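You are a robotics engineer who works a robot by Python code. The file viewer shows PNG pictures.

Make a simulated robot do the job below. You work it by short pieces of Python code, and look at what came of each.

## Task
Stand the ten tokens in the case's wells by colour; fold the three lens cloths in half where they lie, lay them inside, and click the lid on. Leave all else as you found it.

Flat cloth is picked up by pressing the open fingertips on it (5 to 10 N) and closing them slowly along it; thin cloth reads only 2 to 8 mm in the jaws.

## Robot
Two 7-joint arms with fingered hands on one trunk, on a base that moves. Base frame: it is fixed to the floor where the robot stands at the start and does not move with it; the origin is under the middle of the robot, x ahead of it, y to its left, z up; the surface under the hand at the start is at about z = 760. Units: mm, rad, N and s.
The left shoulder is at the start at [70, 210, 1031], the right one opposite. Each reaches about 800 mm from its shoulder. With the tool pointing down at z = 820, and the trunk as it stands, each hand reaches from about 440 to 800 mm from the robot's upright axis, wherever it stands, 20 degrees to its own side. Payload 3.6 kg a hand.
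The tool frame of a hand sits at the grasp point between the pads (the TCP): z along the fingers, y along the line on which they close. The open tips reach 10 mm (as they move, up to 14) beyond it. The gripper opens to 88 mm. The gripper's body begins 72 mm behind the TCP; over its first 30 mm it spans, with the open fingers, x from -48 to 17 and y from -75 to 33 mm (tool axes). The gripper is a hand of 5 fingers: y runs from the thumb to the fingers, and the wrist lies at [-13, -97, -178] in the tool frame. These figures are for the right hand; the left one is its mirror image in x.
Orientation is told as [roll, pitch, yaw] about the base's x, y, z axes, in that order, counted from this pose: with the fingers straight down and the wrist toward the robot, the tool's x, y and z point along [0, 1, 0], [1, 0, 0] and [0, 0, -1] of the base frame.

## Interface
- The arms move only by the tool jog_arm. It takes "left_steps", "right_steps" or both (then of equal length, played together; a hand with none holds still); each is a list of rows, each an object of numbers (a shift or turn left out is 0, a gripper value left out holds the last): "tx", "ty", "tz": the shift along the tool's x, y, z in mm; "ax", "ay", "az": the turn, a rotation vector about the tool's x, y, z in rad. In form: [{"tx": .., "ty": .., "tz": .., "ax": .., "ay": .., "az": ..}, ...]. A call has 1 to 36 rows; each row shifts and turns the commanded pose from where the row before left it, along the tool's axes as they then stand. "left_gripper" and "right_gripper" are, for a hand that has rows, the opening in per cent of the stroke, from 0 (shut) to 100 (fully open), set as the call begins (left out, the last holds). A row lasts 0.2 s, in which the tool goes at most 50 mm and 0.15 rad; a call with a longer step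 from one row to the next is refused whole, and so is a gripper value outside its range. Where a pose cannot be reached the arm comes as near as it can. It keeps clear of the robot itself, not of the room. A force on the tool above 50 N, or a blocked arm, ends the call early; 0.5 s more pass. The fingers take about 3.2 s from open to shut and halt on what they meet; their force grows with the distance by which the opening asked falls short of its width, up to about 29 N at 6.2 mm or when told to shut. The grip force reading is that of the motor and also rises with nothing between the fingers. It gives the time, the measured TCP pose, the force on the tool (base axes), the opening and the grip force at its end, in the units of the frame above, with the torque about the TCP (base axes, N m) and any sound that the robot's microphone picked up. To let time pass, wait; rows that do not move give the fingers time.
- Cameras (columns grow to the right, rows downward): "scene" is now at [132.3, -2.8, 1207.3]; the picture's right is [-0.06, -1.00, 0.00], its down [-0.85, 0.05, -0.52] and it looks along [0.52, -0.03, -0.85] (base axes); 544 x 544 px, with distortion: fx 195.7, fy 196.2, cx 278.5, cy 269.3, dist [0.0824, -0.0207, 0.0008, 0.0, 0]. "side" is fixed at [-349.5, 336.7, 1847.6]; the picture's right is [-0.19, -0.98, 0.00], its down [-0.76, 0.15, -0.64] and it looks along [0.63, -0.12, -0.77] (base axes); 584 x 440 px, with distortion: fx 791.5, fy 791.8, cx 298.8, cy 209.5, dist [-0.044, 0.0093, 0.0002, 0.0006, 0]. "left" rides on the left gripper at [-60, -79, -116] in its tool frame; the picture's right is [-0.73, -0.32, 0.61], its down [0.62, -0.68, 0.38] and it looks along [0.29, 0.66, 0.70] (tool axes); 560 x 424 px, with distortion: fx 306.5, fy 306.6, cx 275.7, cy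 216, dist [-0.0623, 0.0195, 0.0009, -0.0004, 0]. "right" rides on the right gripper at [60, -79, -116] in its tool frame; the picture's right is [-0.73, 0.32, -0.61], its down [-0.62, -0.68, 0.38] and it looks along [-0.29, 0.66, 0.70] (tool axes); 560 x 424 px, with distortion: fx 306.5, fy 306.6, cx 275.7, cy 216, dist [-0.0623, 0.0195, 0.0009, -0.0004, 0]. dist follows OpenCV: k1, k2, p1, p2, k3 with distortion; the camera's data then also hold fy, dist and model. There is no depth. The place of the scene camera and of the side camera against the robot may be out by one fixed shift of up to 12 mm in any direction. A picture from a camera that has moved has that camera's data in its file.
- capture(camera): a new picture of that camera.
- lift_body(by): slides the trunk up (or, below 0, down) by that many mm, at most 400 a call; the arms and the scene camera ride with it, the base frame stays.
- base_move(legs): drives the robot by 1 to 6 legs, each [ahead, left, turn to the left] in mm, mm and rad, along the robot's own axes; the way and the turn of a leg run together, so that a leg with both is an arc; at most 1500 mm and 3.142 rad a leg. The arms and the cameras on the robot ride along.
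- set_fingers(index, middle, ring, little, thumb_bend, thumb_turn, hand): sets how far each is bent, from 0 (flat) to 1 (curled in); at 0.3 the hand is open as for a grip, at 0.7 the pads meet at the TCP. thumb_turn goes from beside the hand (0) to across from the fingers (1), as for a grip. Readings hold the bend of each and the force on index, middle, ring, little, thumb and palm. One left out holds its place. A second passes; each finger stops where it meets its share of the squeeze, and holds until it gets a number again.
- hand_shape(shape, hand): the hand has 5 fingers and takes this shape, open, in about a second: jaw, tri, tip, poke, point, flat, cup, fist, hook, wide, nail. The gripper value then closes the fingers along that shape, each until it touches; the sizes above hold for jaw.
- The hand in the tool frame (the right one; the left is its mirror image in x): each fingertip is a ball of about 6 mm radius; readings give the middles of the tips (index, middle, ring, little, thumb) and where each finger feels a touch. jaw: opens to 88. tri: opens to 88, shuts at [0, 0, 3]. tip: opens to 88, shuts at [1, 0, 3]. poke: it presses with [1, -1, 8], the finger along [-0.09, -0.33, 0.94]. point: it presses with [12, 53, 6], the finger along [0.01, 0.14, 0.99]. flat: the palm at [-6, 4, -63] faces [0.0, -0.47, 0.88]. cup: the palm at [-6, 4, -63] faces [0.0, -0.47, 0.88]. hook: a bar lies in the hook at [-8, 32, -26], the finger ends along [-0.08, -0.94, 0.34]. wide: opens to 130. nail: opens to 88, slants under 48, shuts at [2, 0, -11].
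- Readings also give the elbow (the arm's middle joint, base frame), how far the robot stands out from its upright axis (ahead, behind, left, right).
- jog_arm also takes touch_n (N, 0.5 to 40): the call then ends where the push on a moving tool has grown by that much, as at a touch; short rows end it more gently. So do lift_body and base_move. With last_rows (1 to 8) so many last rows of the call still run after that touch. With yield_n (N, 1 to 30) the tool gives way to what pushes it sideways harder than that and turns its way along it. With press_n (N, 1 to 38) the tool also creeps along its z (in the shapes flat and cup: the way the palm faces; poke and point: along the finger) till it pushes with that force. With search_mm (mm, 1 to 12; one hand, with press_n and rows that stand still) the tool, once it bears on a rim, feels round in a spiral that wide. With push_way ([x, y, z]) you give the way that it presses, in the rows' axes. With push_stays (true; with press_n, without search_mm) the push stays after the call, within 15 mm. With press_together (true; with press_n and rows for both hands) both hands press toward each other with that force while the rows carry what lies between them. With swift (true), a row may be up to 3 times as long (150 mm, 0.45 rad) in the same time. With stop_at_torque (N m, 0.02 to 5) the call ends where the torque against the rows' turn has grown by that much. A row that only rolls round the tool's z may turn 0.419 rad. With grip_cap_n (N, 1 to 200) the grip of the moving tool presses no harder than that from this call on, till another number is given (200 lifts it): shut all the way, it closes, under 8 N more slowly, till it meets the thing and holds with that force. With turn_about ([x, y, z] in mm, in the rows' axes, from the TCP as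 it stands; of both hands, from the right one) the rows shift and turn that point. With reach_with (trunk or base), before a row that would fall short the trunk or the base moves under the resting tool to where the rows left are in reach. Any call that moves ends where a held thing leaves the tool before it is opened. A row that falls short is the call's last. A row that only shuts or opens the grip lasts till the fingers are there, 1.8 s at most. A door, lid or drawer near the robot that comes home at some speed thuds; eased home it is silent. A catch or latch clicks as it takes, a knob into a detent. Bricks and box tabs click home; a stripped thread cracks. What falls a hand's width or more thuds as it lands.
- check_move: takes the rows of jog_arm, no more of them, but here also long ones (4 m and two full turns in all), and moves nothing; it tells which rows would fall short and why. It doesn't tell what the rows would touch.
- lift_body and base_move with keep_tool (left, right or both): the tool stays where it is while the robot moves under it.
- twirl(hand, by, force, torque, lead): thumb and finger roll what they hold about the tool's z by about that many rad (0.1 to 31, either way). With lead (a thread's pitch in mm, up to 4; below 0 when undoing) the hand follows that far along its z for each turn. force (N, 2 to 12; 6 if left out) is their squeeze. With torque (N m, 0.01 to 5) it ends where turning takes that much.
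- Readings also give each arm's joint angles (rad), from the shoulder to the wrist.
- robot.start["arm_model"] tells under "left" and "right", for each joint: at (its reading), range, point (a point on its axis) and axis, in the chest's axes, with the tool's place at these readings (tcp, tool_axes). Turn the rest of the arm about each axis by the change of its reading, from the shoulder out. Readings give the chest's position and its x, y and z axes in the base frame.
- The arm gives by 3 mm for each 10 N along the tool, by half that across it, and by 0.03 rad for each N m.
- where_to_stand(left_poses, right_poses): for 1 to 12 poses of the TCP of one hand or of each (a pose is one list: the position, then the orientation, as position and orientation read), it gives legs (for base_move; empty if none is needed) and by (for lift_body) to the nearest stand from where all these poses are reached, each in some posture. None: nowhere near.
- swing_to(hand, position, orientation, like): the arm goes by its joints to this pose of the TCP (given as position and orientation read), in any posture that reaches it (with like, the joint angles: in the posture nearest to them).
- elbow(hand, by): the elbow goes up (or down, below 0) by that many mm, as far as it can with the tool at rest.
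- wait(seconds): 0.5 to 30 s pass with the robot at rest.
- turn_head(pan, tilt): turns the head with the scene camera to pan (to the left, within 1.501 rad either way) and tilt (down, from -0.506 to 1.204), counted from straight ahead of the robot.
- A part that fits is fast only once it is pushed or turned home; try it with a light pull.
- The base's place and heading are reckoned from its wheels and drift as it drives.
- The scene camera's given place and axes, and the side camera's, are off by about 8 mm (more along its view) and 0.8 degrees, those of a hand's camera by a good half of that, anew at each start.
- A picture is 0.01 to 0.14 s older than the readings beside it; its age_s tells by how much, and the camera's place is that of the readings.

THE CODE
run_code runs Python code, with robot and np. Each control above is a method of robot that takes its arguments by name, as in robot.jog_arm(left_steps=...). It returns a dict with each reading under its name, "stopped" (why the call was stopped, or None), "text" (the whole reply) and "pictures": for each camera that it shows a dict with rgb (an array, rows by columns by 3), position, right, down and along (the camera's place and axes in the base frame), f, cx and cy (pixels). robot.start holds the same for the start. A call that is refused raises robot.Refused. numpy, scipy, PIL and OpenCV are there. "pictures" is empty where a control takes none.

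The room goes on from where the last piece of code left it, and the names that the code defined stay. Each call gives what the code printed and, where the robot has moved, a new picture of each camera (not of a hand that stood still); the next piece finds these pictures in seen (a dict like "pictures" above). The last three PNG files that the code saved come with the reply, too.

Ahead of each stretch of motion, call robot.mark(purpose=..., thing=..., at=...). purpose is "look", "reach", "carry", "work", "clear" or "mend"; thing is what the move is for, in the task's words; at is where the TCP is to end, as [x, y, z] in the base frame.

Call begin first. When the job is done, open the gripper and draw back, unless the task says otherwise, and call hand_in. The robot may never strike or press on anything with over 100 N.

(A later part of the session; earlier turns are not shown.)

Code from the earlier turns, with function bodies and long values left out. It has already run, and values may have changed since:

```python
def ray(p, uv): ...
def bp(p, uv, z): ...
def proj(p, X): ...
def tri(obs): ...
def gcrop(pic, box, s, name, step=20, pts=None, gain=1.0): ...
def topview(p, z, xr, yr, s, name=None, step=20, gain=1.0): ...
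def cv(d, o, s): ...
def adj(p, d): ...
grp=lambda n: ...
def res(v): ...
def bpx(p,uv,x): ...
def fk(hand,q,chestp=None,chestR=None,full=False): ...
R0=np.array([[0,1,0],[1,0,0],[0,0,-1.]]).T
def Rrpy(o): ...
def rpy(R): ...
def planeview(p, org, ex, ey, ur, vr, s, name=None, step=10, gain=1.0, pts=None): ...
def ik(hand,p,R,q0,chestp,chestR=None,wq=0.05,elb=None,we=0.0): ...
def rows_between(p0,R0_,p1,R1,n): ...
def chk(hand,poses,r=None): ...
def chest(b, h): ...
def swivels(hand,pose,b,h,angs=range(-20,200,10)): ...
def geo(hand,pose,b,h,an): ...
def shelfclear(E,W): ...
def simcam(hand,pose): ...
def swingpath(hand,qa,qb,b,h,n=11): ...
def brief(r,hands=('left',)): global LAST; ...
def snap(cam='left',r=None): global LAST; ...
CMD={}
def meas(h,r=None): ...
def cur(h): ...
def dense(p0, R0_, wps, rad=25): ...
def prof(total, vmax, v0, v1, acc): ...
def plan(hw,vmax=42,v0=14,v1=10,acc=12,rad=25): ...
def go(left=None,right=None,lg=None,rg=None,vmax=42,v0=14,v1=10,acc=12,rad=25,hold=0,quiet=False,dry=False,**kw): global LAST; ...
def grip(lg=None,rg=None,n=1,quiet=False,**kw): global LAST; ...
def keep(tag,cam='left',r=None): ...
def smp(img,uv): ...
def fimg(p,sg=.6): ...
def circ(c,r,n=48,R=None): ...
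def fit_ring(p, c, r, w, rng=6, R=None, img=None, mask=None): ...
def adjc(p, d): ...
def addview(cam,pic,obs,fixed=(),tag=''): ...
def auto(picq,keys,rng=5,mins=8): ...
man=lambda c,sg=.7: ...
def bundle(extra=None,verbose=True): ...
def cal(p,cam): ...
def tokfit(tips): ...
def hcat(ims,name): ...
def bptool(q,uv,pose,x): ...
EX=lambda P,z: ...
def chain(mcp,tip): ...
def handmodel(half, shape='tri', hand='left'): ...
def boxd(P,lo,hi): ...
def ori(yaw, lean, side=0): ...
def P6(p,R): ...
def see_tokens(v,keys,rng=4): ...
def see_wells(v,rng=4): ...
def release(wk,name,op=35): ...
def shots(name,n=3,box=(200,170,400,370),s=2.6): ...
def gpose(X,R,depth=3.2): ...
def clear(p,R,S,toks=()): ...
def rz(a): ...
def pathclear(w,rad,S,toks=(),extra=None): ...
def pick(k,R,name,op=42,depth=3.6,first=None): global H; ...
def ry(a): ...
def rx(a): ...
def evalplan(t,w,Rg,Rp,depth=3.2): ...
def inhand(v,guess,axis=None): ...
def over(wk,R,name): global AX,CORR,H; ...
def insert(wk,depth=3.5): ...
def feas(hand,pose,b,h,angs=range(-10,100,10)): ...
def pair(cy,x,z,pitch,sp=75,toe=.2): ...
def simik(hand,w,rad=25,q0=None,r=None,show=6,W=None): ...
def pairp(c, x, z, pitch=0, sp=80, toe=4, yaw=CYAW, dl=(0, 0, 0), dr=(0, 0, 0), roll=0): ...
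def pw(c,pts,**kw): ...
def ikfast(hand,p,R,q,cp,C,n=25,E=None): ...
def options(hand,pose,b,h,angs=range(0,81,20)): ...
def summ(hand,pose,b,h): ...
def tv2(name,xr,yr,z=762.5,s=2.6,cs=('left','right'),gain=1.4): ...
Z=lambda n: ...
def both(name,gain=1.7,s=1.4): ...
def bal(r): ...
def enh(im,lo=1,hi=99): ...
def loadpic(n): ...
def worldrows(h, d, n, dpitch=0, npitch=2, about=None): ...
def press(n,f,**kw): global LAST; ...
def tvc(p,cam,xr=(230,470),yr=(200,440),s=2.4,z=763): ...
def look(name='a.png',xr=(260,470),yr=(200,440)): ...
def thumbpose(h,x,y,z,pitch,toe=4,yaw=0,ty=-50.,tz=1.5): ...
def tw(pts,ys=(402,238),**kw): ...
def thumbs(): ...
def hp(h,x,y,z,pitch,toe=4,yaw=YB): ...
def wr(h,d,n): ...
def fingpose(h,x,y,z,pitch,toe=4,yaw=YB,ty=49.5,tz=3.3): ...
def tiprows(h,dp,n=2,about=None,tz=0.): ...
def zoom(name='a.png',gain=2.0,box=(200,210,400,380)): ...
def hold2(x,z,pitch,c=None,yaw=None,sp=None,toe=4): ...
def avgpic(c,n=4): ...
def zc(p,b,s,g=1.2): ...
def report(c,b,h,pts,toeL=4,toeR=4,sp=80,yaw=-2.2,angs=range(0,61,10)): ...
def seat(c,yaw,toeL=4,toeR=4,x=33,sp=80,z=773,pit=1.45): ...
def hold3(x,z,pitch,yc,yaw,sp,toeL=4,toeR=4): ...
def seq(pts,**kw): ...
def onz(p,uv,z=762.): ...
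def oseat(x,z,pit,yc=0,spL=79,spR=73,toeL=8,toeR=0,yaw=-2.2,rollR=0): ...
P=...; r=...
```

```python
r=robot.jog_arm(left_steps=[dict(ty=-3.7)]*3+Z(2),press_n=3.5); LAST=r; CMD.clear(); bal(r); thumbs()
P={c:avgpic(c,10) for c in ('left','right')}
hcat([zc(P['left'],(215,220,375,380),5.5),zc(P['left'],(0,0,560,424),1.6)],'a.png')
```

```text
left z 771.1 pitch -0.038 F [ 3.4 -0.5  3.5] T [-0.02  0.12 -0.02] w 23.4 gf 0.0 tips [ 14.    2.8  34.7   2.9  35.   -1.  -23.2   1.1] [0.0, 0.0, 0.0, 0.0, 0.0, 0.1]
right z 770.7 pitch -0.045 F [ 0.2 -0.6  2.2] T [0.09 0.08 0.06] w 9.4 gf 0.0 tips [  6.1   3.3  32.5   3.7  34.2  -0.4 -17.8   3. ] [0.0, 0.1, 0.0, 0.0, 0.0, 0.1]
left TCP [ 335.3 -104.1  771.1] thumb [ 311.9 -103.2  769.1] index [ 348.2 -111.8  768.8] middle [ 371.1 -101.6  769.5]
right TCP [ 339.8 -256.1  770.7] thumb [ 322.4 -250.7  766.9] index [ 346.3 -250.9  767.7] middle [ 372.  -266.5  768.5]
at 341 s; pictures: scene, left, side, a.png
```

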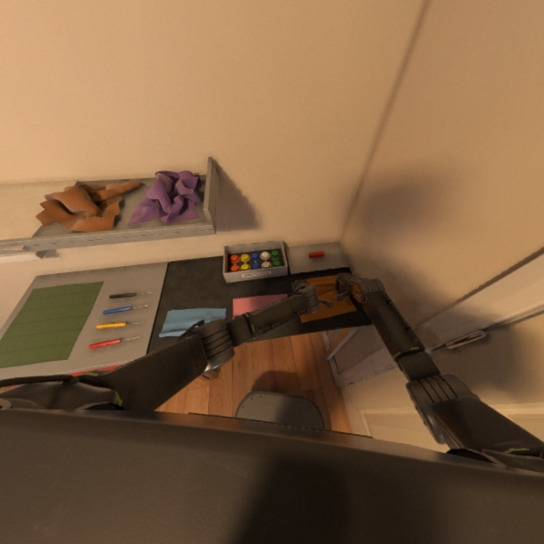

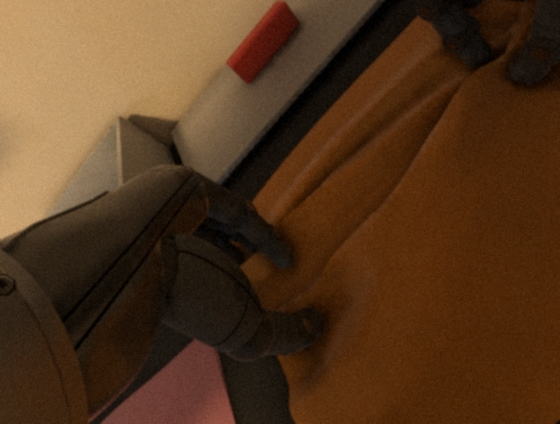

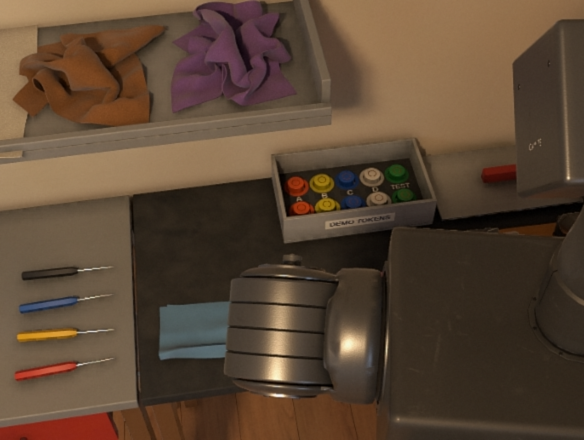

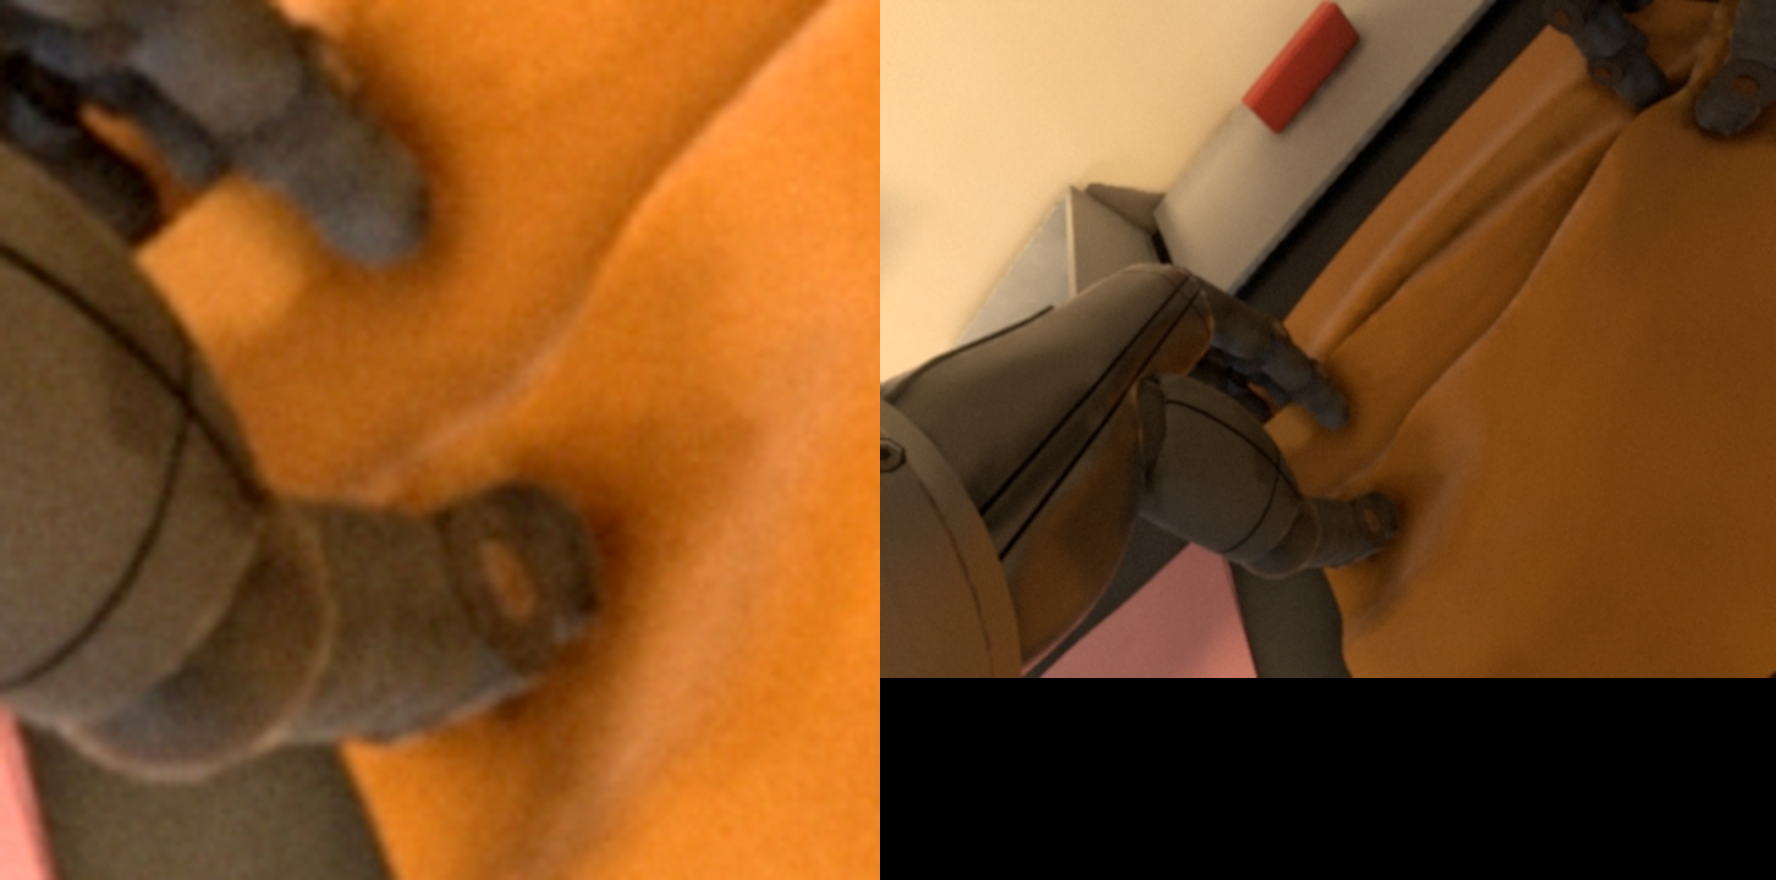

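```python
robot.mark(purpose='work',thing='orange lens cloth',at=[335.,-104.,770.])
r=robot.set_fingers(hand='left',middle=0.17,ring=0.17,little=0.17); LAST=r; bal(r)
r=robot.jog_arm(left_steps=tiprows('left',0.05,n=2,tz=0.4)+Z(3),press_n=6.,grip_cap_n=14.); LAST=r; CMD.clear(); bal(r); thumbs()
if not r['stopped']:
    r=robot.set_fingers(hand='left',index=0.78); LAST=r; bal(r); thumbs()
P={c:avgpic(c,10) for c in ('left','right')}
hcat([zc(P['left'],(215,220,375,380),5.5),zc(P['left'],(0,0,560,424),1.6)],'a.png')
```

```text
left z 771.1 pitch -0.037 F [ 3.3 -0.4  3.6] T [-0.02  0.14 -0.04] w 23.4 gf 0.0 tips [ 14.    2.8  66.1  -0.7  63.7  -5.8 -23.2   1.1] [0.0, 0.0, 0.1, 0.1, 0.0, 0.1]
right z 770.7 pitch -0.045 F [ 0.5 -0.3  2. ] T [0.06 0.1  0.04] w 9.4 gf 0.2 tips [  6.1   3.3  32.5   3.7  34.2  -0.4 -17.8   3. ] [0.0, 0.1, 0.1, 0.0, 0.0, 0.0]
left z 769.8 pitch 0.01 F [2.2 0.7 6. ] T [-0.14  0.02 -0.04] w 27.7 gf 0.1 tips [ 14.9   3.1  68.1  -1.8  65.2  -6.  -27.6   2.2] [0.2, 0.1, 0.0, 0.1, 0.1, 0.0]
right z 770.7 pitch -0.045 F [ 0.9 -0.8  1.8] T [0.09 0.14 0.06] w 9.0 gf 0.1 tips [  6.1   3.3  32.5   3.7  34.2  -0.4 -17.8   3. ] [0.0, 0.0, 0.1, 0.0, 0.1, 0.0]
left TCP [ 335.6 -104.3  769.8] thumb [ 307.7 -103.3  767.9] index [ 349.3 -112.2  766.5] middle [ 404.2 -108.   770.9]
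right TCP [ 339.7 -256.   770.7] thumb [ 322.3 -250.6  766.9] index [ 346.2 -250.8  767.7] middle [ 371.9 -266.4  768.5]
left z 769.6 pitch 0.016 F [ 1.5 -0.3  5.6] T [0.01 0.22 0.02] w 8.6 gf 0.1 tips [ -7.5  -7.8  68.1  -1.8  65.2  -6.  -27.6   2.2] [0.0, 0.0, 0.0, 0.0, 0.0, 0.1]
right z 770.7 pitch -0.045 F [ 0.4 -0.7  1.6] T [0.09 0.06 0.06] w 9.0 gf 0.2 tips [  6.1   3.3  32.5   3.7  34.2  -0.4 -17.8   3. ] [0.1, 0.1, 0.1, 0.0, 0.0, 0.0]
left TCP [ 335.2 -104.3  769.6] thumb [ 307.3 -103.3  767.8] index [ 327.2 -107.2  777.5] middle [ 403.8 -108.   770.3]
right TCP [ 339.7 -256.   770.7] thumb [ 322.3 -250.6  766.9] index [ 346.2 -250.8  767.7] middle [ 371.9 -266.4  768.5]
at 345 s; pictures: scene, left, side, a.png
```

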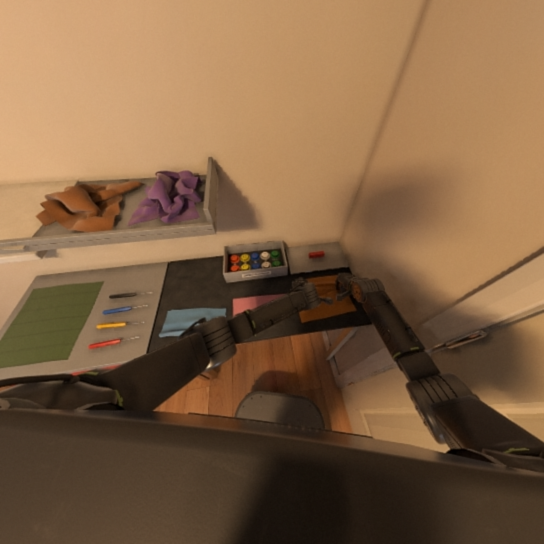

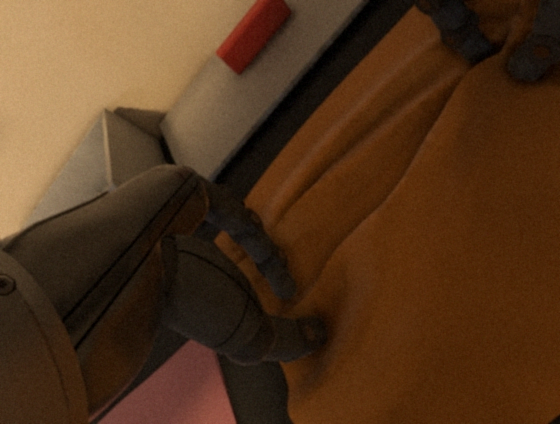

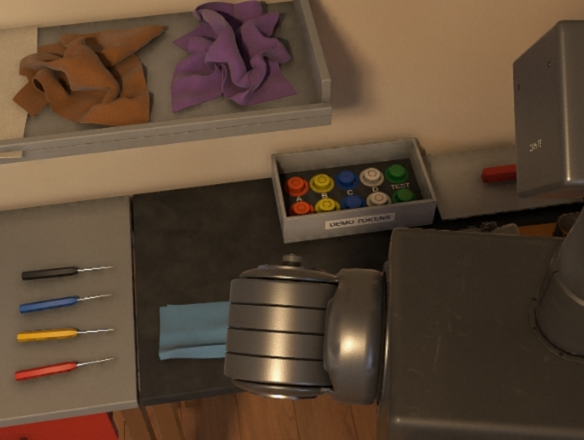

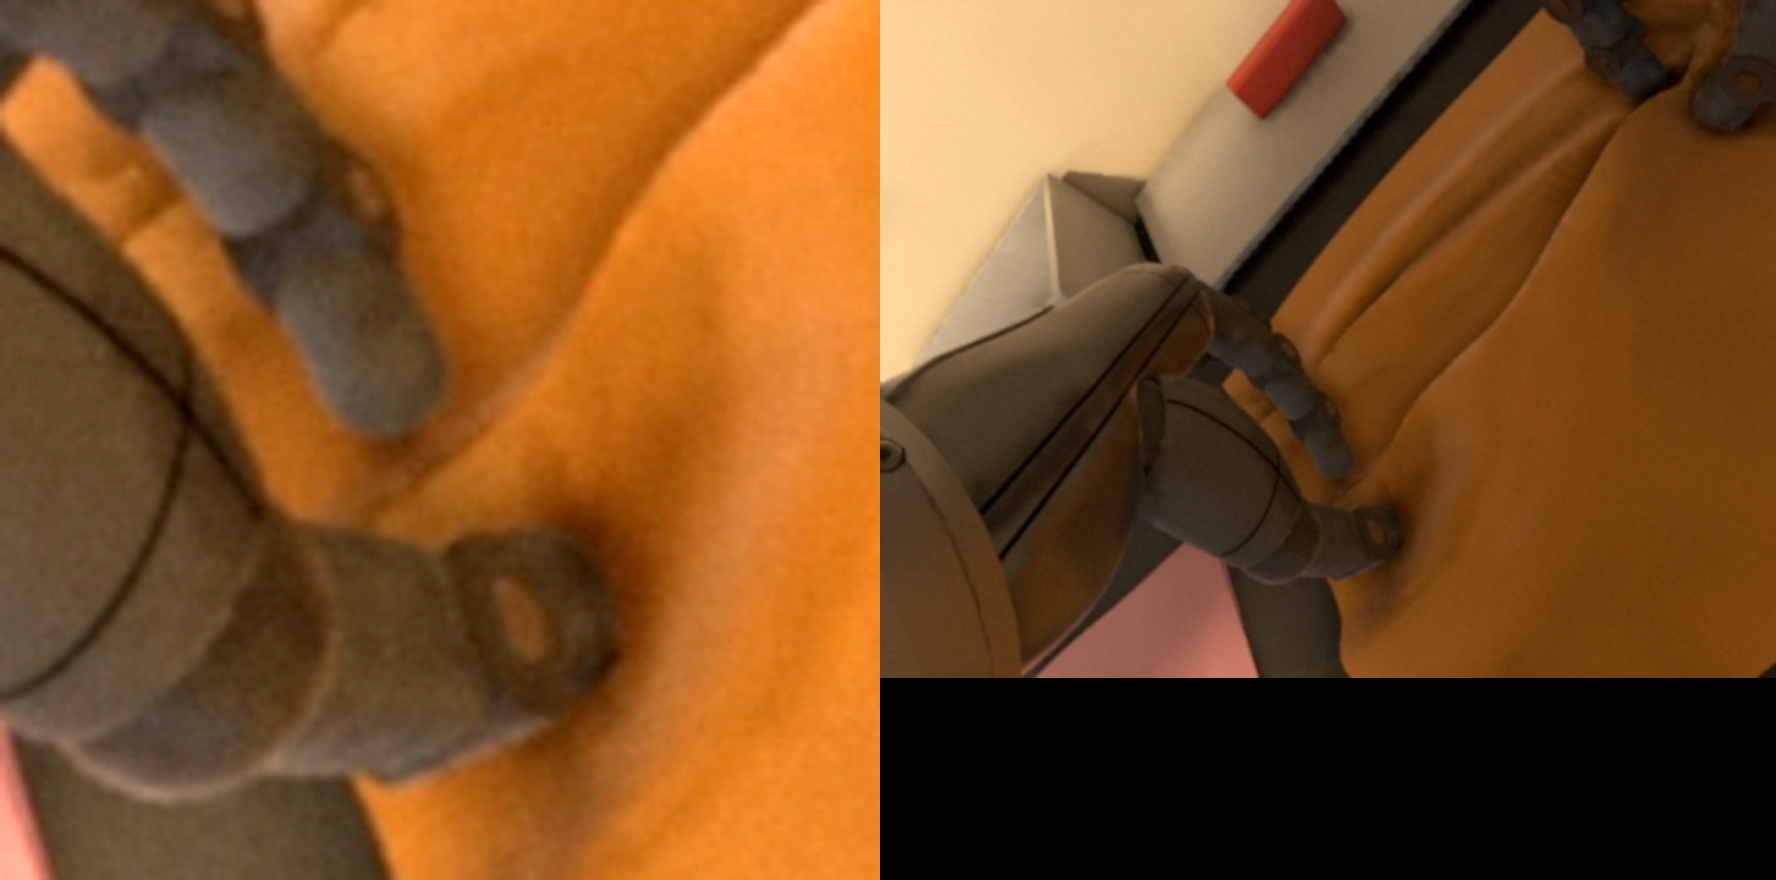

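```python
robot.mark(purpose='mend',thing='orange lens cloth',at=[317.,-103.,770.])
p,R=meas('left'); Rn=rz(-2.2-8)@ry(0.3)@R0
r=go(left=[P6(p+[0,0,15],R)],vmax=10,v0=8,v1=6,quiet=True)
r=robot.set_fingers(hand='left',index=0.43,thumb_bend=0.67); LAST=r; T=thumbs(); print(r['left_fingertips'])
ps=look('a.png',xr=(220,460),yr=(-310,-50))
```

```text
left TCP [ 334.6 -104.2  782.3] thumb [ 323.  -108.   779.6] index [ 354.5 -112.1  777.8] middle [ 403.2 -107.8  783.2]
right TCP [ 339.8 -256.1  770.7] thumb [ 322.4 -250.7  766.9] index [ 346.3 -250.9  767.7] middle [ 372.  -266.5  768.5]
[[-4.2, 21.1, 4.2], [8.8, 68.1, -1.8], [23.3, 65.2, -6.0], [39.7, 55.8, -22.0], [-5.8, -10.7, 2.8]]
at 347 s; pictures: scene, left, side, a.png, b.png
```

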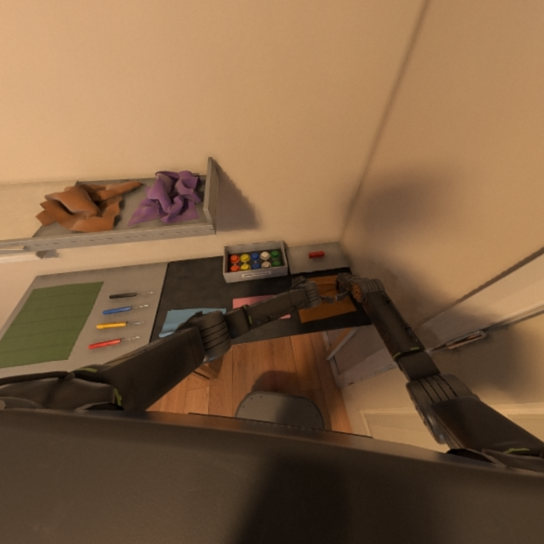

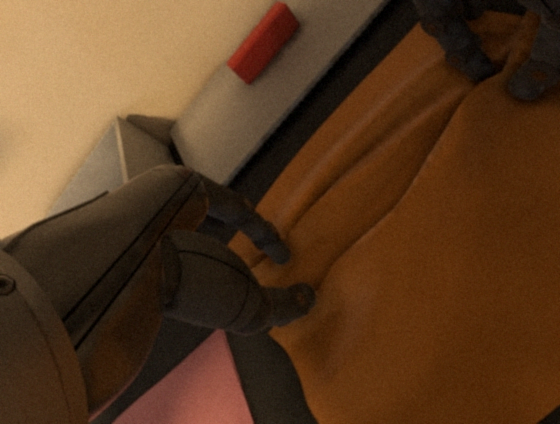

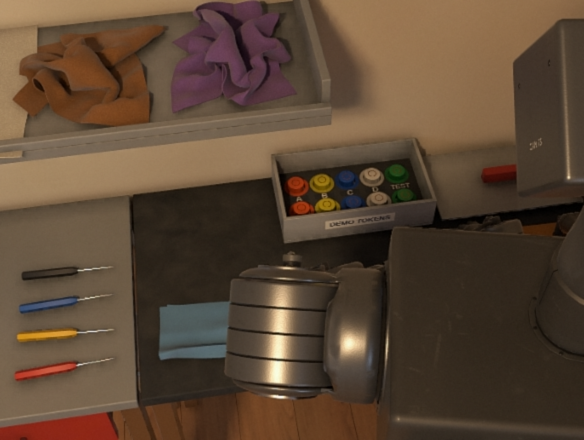

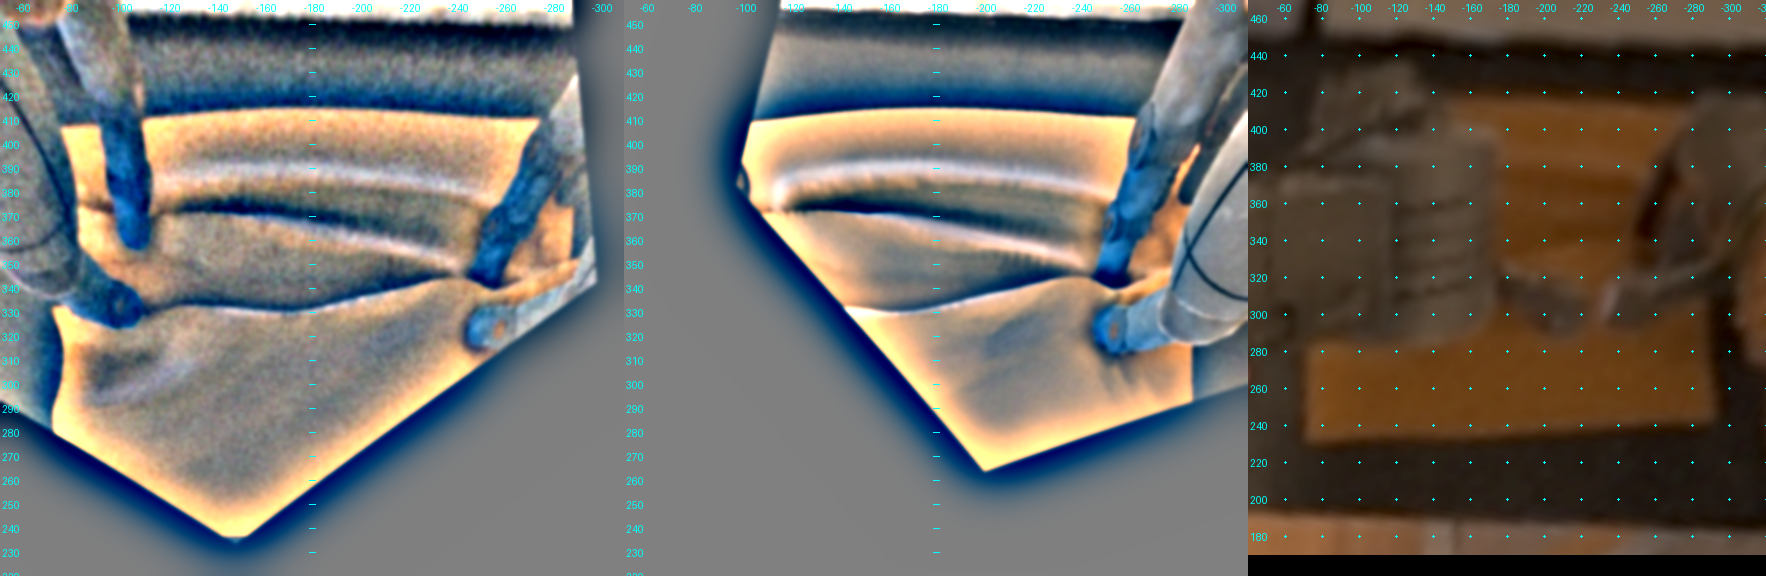

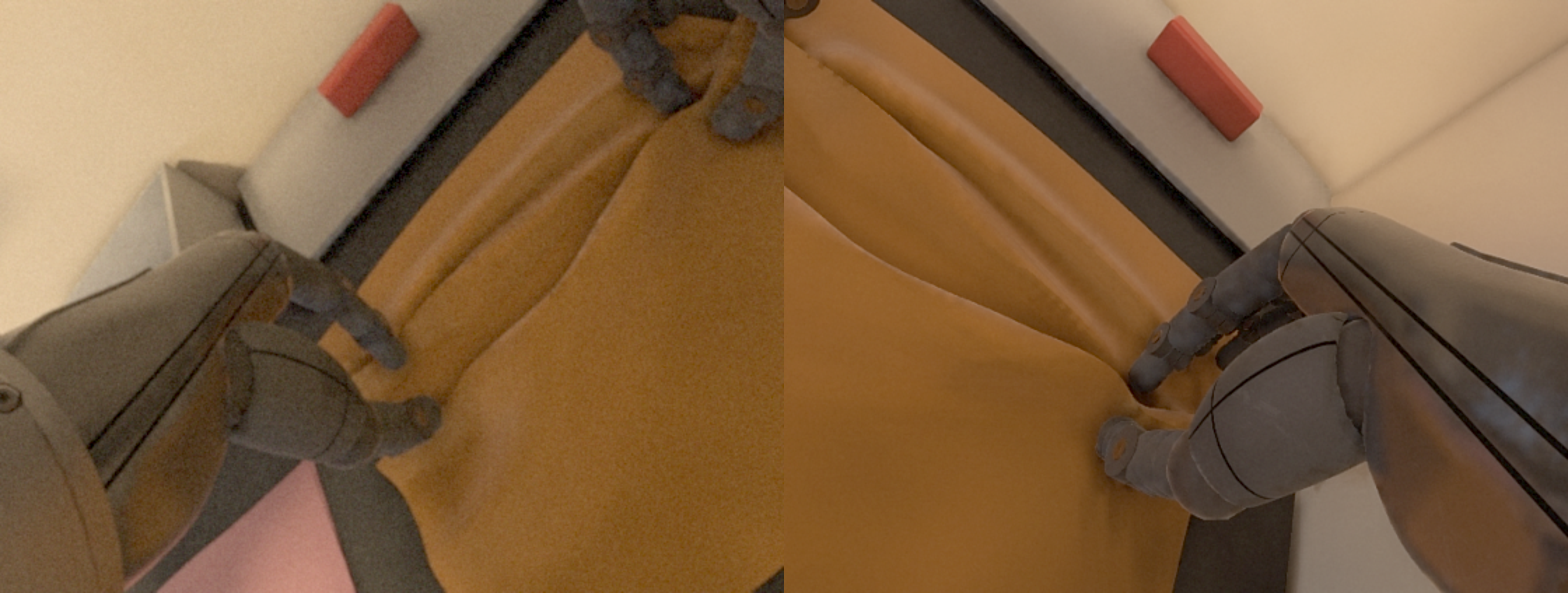

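```python
r=robot.jog_arm(left_steps=[dict(ty=-8.),dict(ty=-7.,tz=1.5)]); LAST=r; CMD.clear(); thumbs(); print(r['left_fingertips'],r['left_bend'])
```

```text
left TCP [ 319.4 -101.   781.2] thumb [ 308.5 -105.8  778.6] index [ 353.8 -112.1  778.1] middle [ 388.  -104.7  782.2]
right TCP [ 339.8 -256.1  770.7] thumb [ 322.4 -250.7  766.9] index [ 346.3 -250.9  767.7] middle [ 372.  -266.5  768.5]
[[-4.7, 35.9, 2.7], [8.8, 68.1, -1.8], [23.3, 65.2, -6.0], [39.7, 55.8, -22.0], [-6.7, -9.8, 2.7]] [0.43, 0.17, 0.17, 0.16, 0.68, 0.97]
at 348 s; pictures: scene, left, side
```

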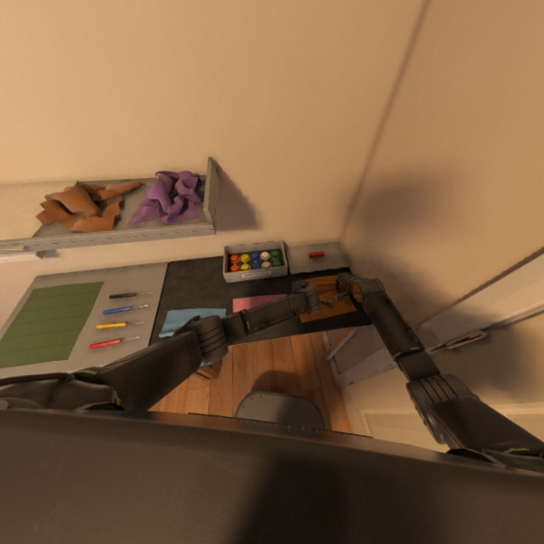

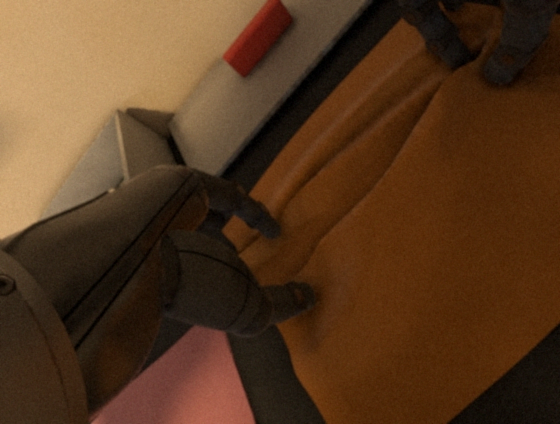

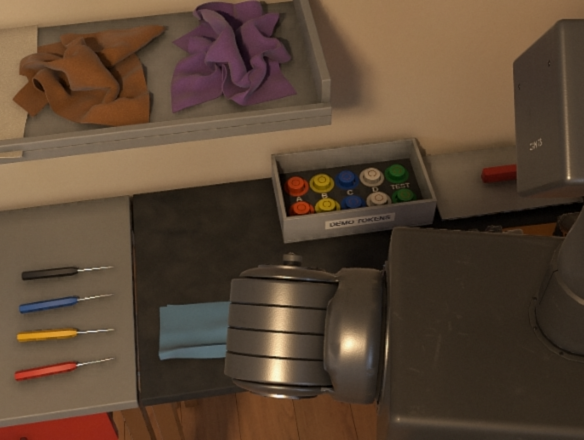

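```python
robot.mark(purpose='work',thing='orange lens cloth',at=[318.,-101.,769.5])
r=robot.jog_arm(left_steps=[dict(tz=4.,ty=-0.7),dict(tz=3.5,ty=-0.7),dict(tz=2.),dict(tz=1.)]+Z(3),press_n=6.); LAST=r; CMD.clear(); bal(r); thumbs()
if not r['stopped'] and r['left_contact_force'][2]>4:
    r=robot.set_fingers(hand='left',index=0.68); LAST=r; bal(r); thumbs()
P={c:avgpic(c,10) for c in ('left','right')}
hcat([zc(P['left'],(215,200,375,360),5.5),zc(P['left'],(0,0,560,424),1.6)],'a.png')
```

```text
left z 770.3 pitch 0.016 F [0.1 0.1 4.8] T [-0.05  0.1   0.02] w 31.0 gf 0.0 tips [35.9  2.7 68.1 -1.8 65.2 -6.  -9.3  2.7] [0.0, 0.0, 0.1, 0.0, 0.0, 0.0]
right z 770.7 pitch -0.045 F [ 0.  -0.7  1.5] T [0.12 0.06 0.07] w 9.4 gf 0.0 tips [  6.1   3.3  32.5   3.7  34.2  -0.4 -17.8   3. ] [0.0, 0.1, 0.0, 0.0, 0.0, 0.0]
left TCP [ 317.5 -101.3  770.3] thumb [ 307.3 -105.2  767.7] index [ 351.9 -112.4  767. ] middle [ 386.1 -105.   771. ]
right TCP [ 339.6 -255.9  770.7] thumb [ 322.2 -250.5  766.9] index [ 346.1 -250.7  767.7] middle [ 371.8 -266.3  768.5]
left z 771.4 pitch 0.002 F [3.3 1.3 8.2] T [-0.09 -0.31  0.08] w 24.5 gf 0.0 tips [ 28.7   4.9  68.1  -1.8  65.2  -6.  -10.4   3. ] [0.0, 0.1, 0.0, 0.1, 0.1, 0.0]
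right z 770.8 pitch -0.045 F [ 0.  -0.7  1.6] T [0.1  0.08 0.06] w 9.7 gf 0.1 tips [  6.1   3.3  32.5   3.7  34.2  -0.4 -18.3   1.9] [0.0, 0.0, 0.1, 0.0, 0.1, 0.0]
left TCP [ 319.6 -101.3  771.4] thumb [ 308.4 -104.6  768.4] index [ 346.9 -111.5  766.4] middle [ 388.2 -104.8  773.1]
right TCP [ 339.7 -255.8  770.8] thumb [ 321.7 -249.7  768.1] index [ 346.2 -250.6  767.8] middle [ 371.9 -266.2  768.6]
at 351 s; pictures: scene, left, side, a.png
```

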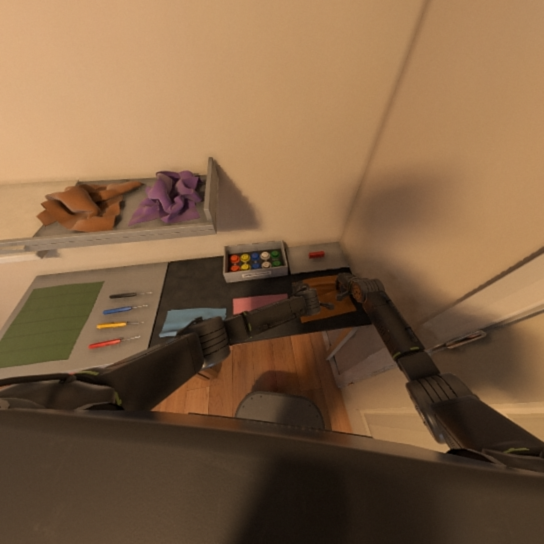

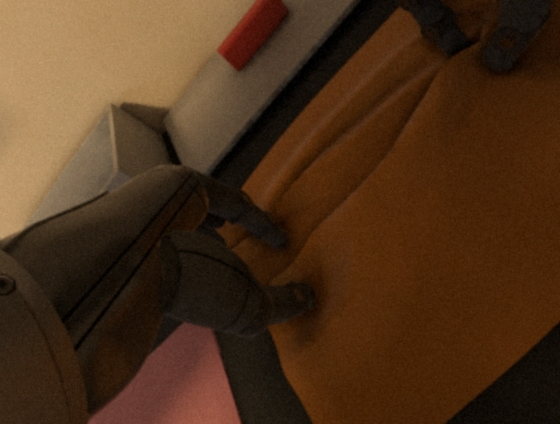

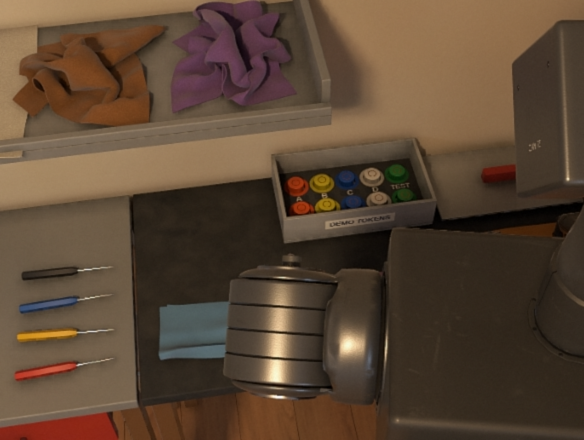

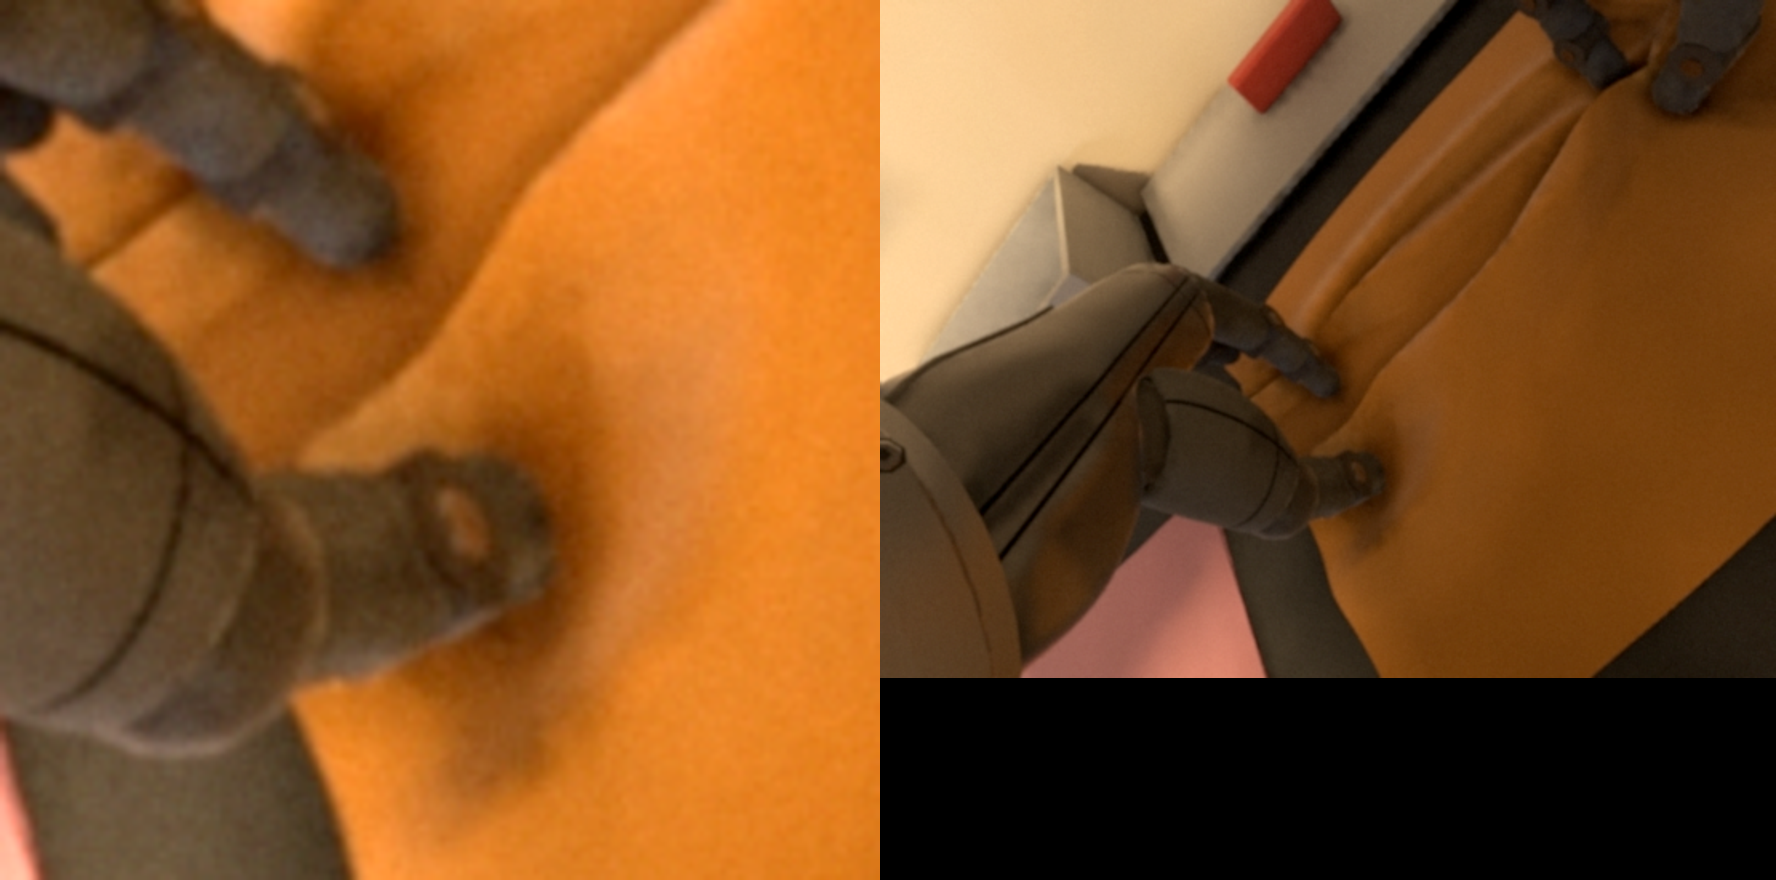

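```python
r=robot.jog_arm(left_steps=tiprows('left',-0.02,n=2,tz=-0.3)+Z(4),press_n=4.5); LAST=r; CMD.clear(); bal(r); thumbs(); print(r['left_bend'])
P={c:avgpic(c,10) for c in ('left','right')}
hcat([zc(P['left'],(215,200,375,360),5.5),zc(P['left'],(0,0,560,424),1.6)],'a.png')
```

```text
left z 771.2 pitch -0.007 F [ 2.1 -0.8  1.7] T [-0.02 -0.01  0.  ] w 8.3 gf 0.1 tips [ 12.3   6.2  68.1  -1.8  65.2  -6.  -10.4   3. ] [0.0, 0.0, 0.0, 0.0, 0.0, 0.0]
right z 770.7 pitch -0.045 F [-0.1 -0.4  2.3] T [0.08 0.08 0.05] w 9.7 gf 0.1 tips [  6.1   3.3  32.5   3.7  34.2  -0.4 -18.3   1.9] [0.1, 0.0, 0.1, 0.0, 0.0, 0.0]
left TCP [ 318.1 -101.6  771.2] thumb [ 306.9 -104.9  768.1] index [ 329.1 -109.8  765.1] middle [ 386.6 -105.5  773.5]
right TCP [ 339.7 -256.1  770.7] thumb [ 321.7 -250.   768. ] index [ 346.2 -250.9  767.7] middle [ 371.9 -266.5  768.5]
[0.62, 0.17, 0.17, 0.16, 0.68, 0.97]
at 353 s; pictures: scene, left, side, a.png
```

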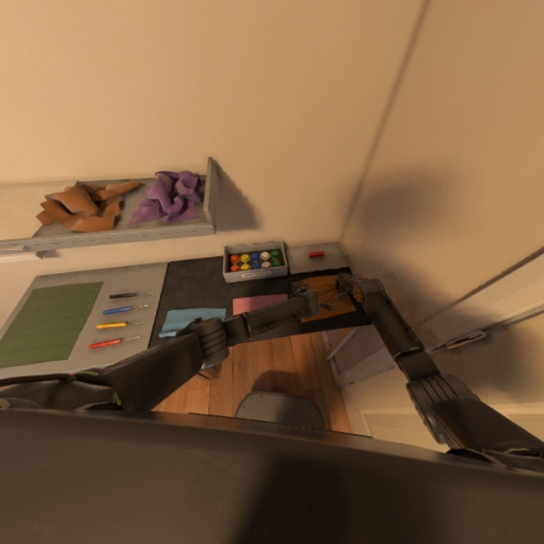

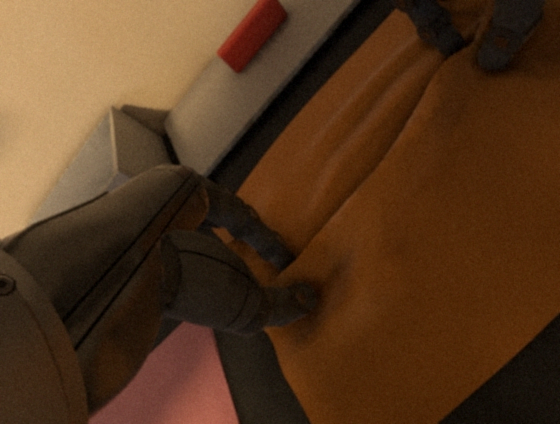

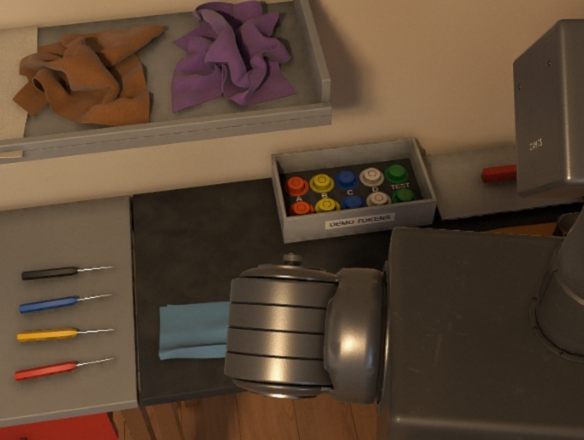

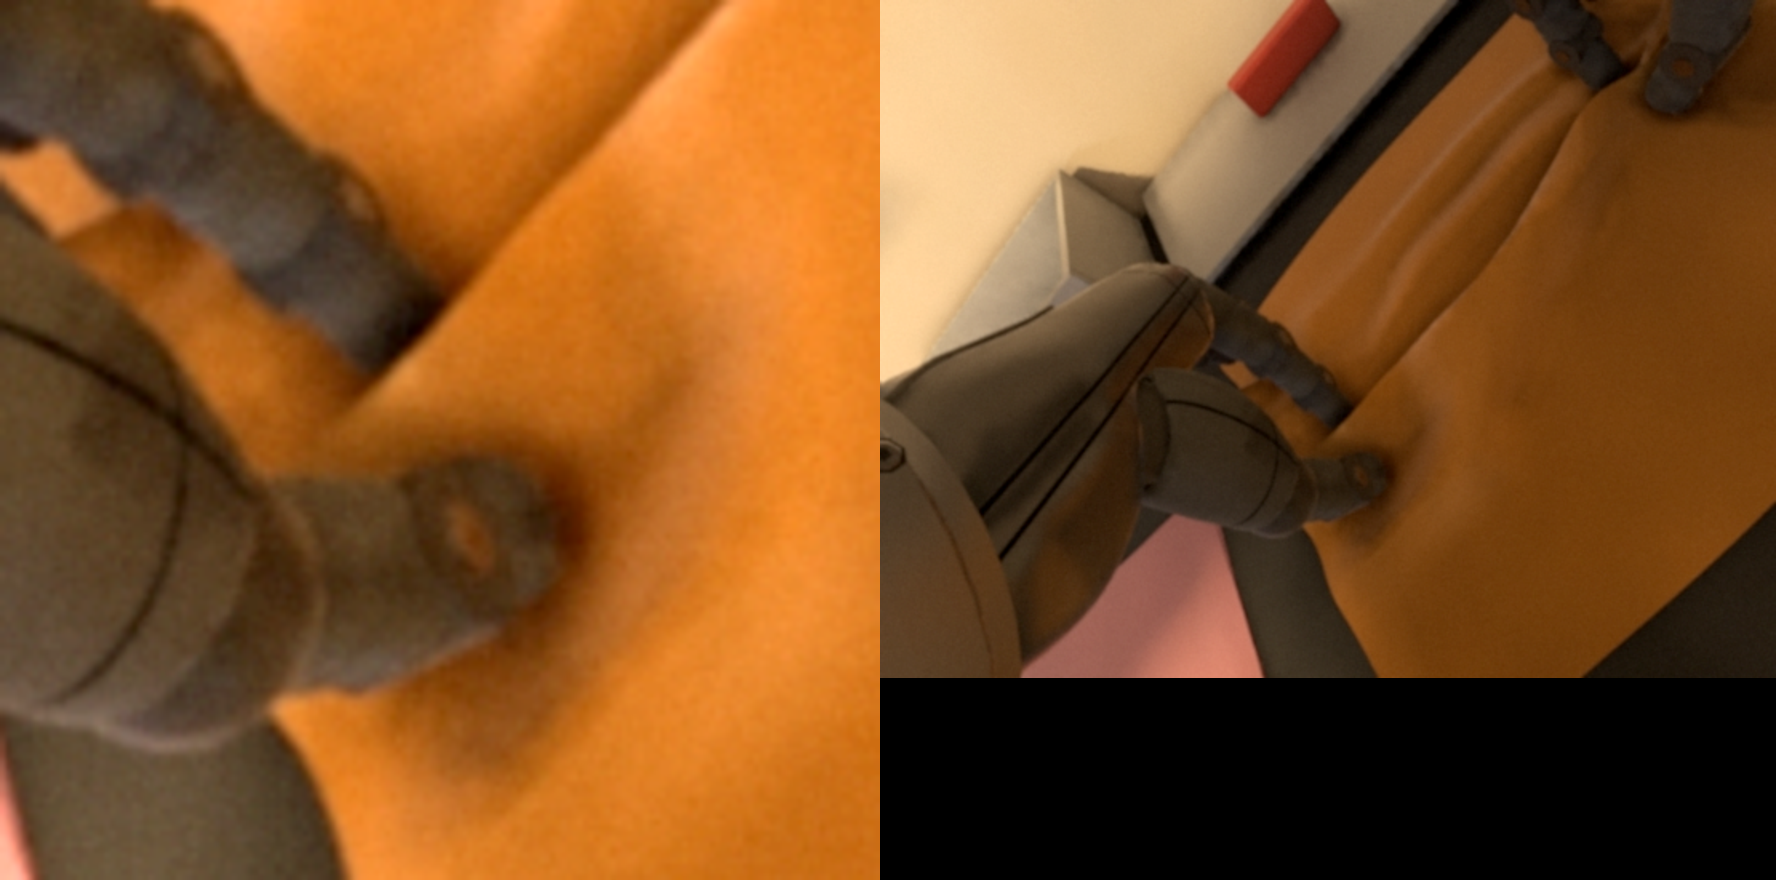

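```python
for h in ('left','right'):
    r=robot.set_fingers(hand=h,index=0.73,thumb_bend=0.75); LAST=r
bal(r); thumbs(); print(r['left_bend'],r['right_bend'],r['left_fingertips'],r['right_fingertips'])
zoom('a.png',box=(200,200,400,370))
```

```text
left z 770.4 pitch -0.005 F [ 0.5 -0.2  0. ] T [0.04 0.03 0.01] w 0.0 gf 0.1 tips [ 7.6  2.1 68.1 -1.8 65.2 -6.  -5.   2.4] [0.0, 0.0, 0.1, 0.0, 0.0, 0.0]
right z 771.1 pitch -0.045 F [-1.6 -0.3  2.1] T [0.03 0.02 0.02] w 0.0 gf 0.0 tips [ 5.5  1.7 32.5  3.7 34.2 -0.4 -7.   3.1] [0.1, 0.0, 0.1, 0.1, 0.0, 0.1]
left TCP [ 317.3 -101.4  770.4] thumb [ 311.4 -105.9  768. ] index [ 323.8 -107.9  768.3] middle [ 385.8 -105.3  772.5]
right TCP [ 339.3 -256.2  771.1] thumb [ 332.7 -249.8  767.7] index [ 345.1 -251.5  769.6] middle [ 371.5 -266.6  768.9]
[0.7, 0.17, 0.17, 0.16, 0.73, 0.98] [0.71, 0.45, 0.45, 0.45, 0.71, 0.98] [[-5.2, 7.6, 2.1], [8.8, 68.1, -1.8], [23.3, 65.2, -6.0], [39.7, 55.8, -22.0], [-5.5, -5.0, 2.4]] [[4.9, 5.5, 1.7], [-9.1, 32.5, 3.7], [-23.0, 34.2, -0.4], [-36.0, 34.9, -10.5], [6.1, -7.0, 3.1]]
at 355 s; pictures: scene, right, left, side, a.png
```

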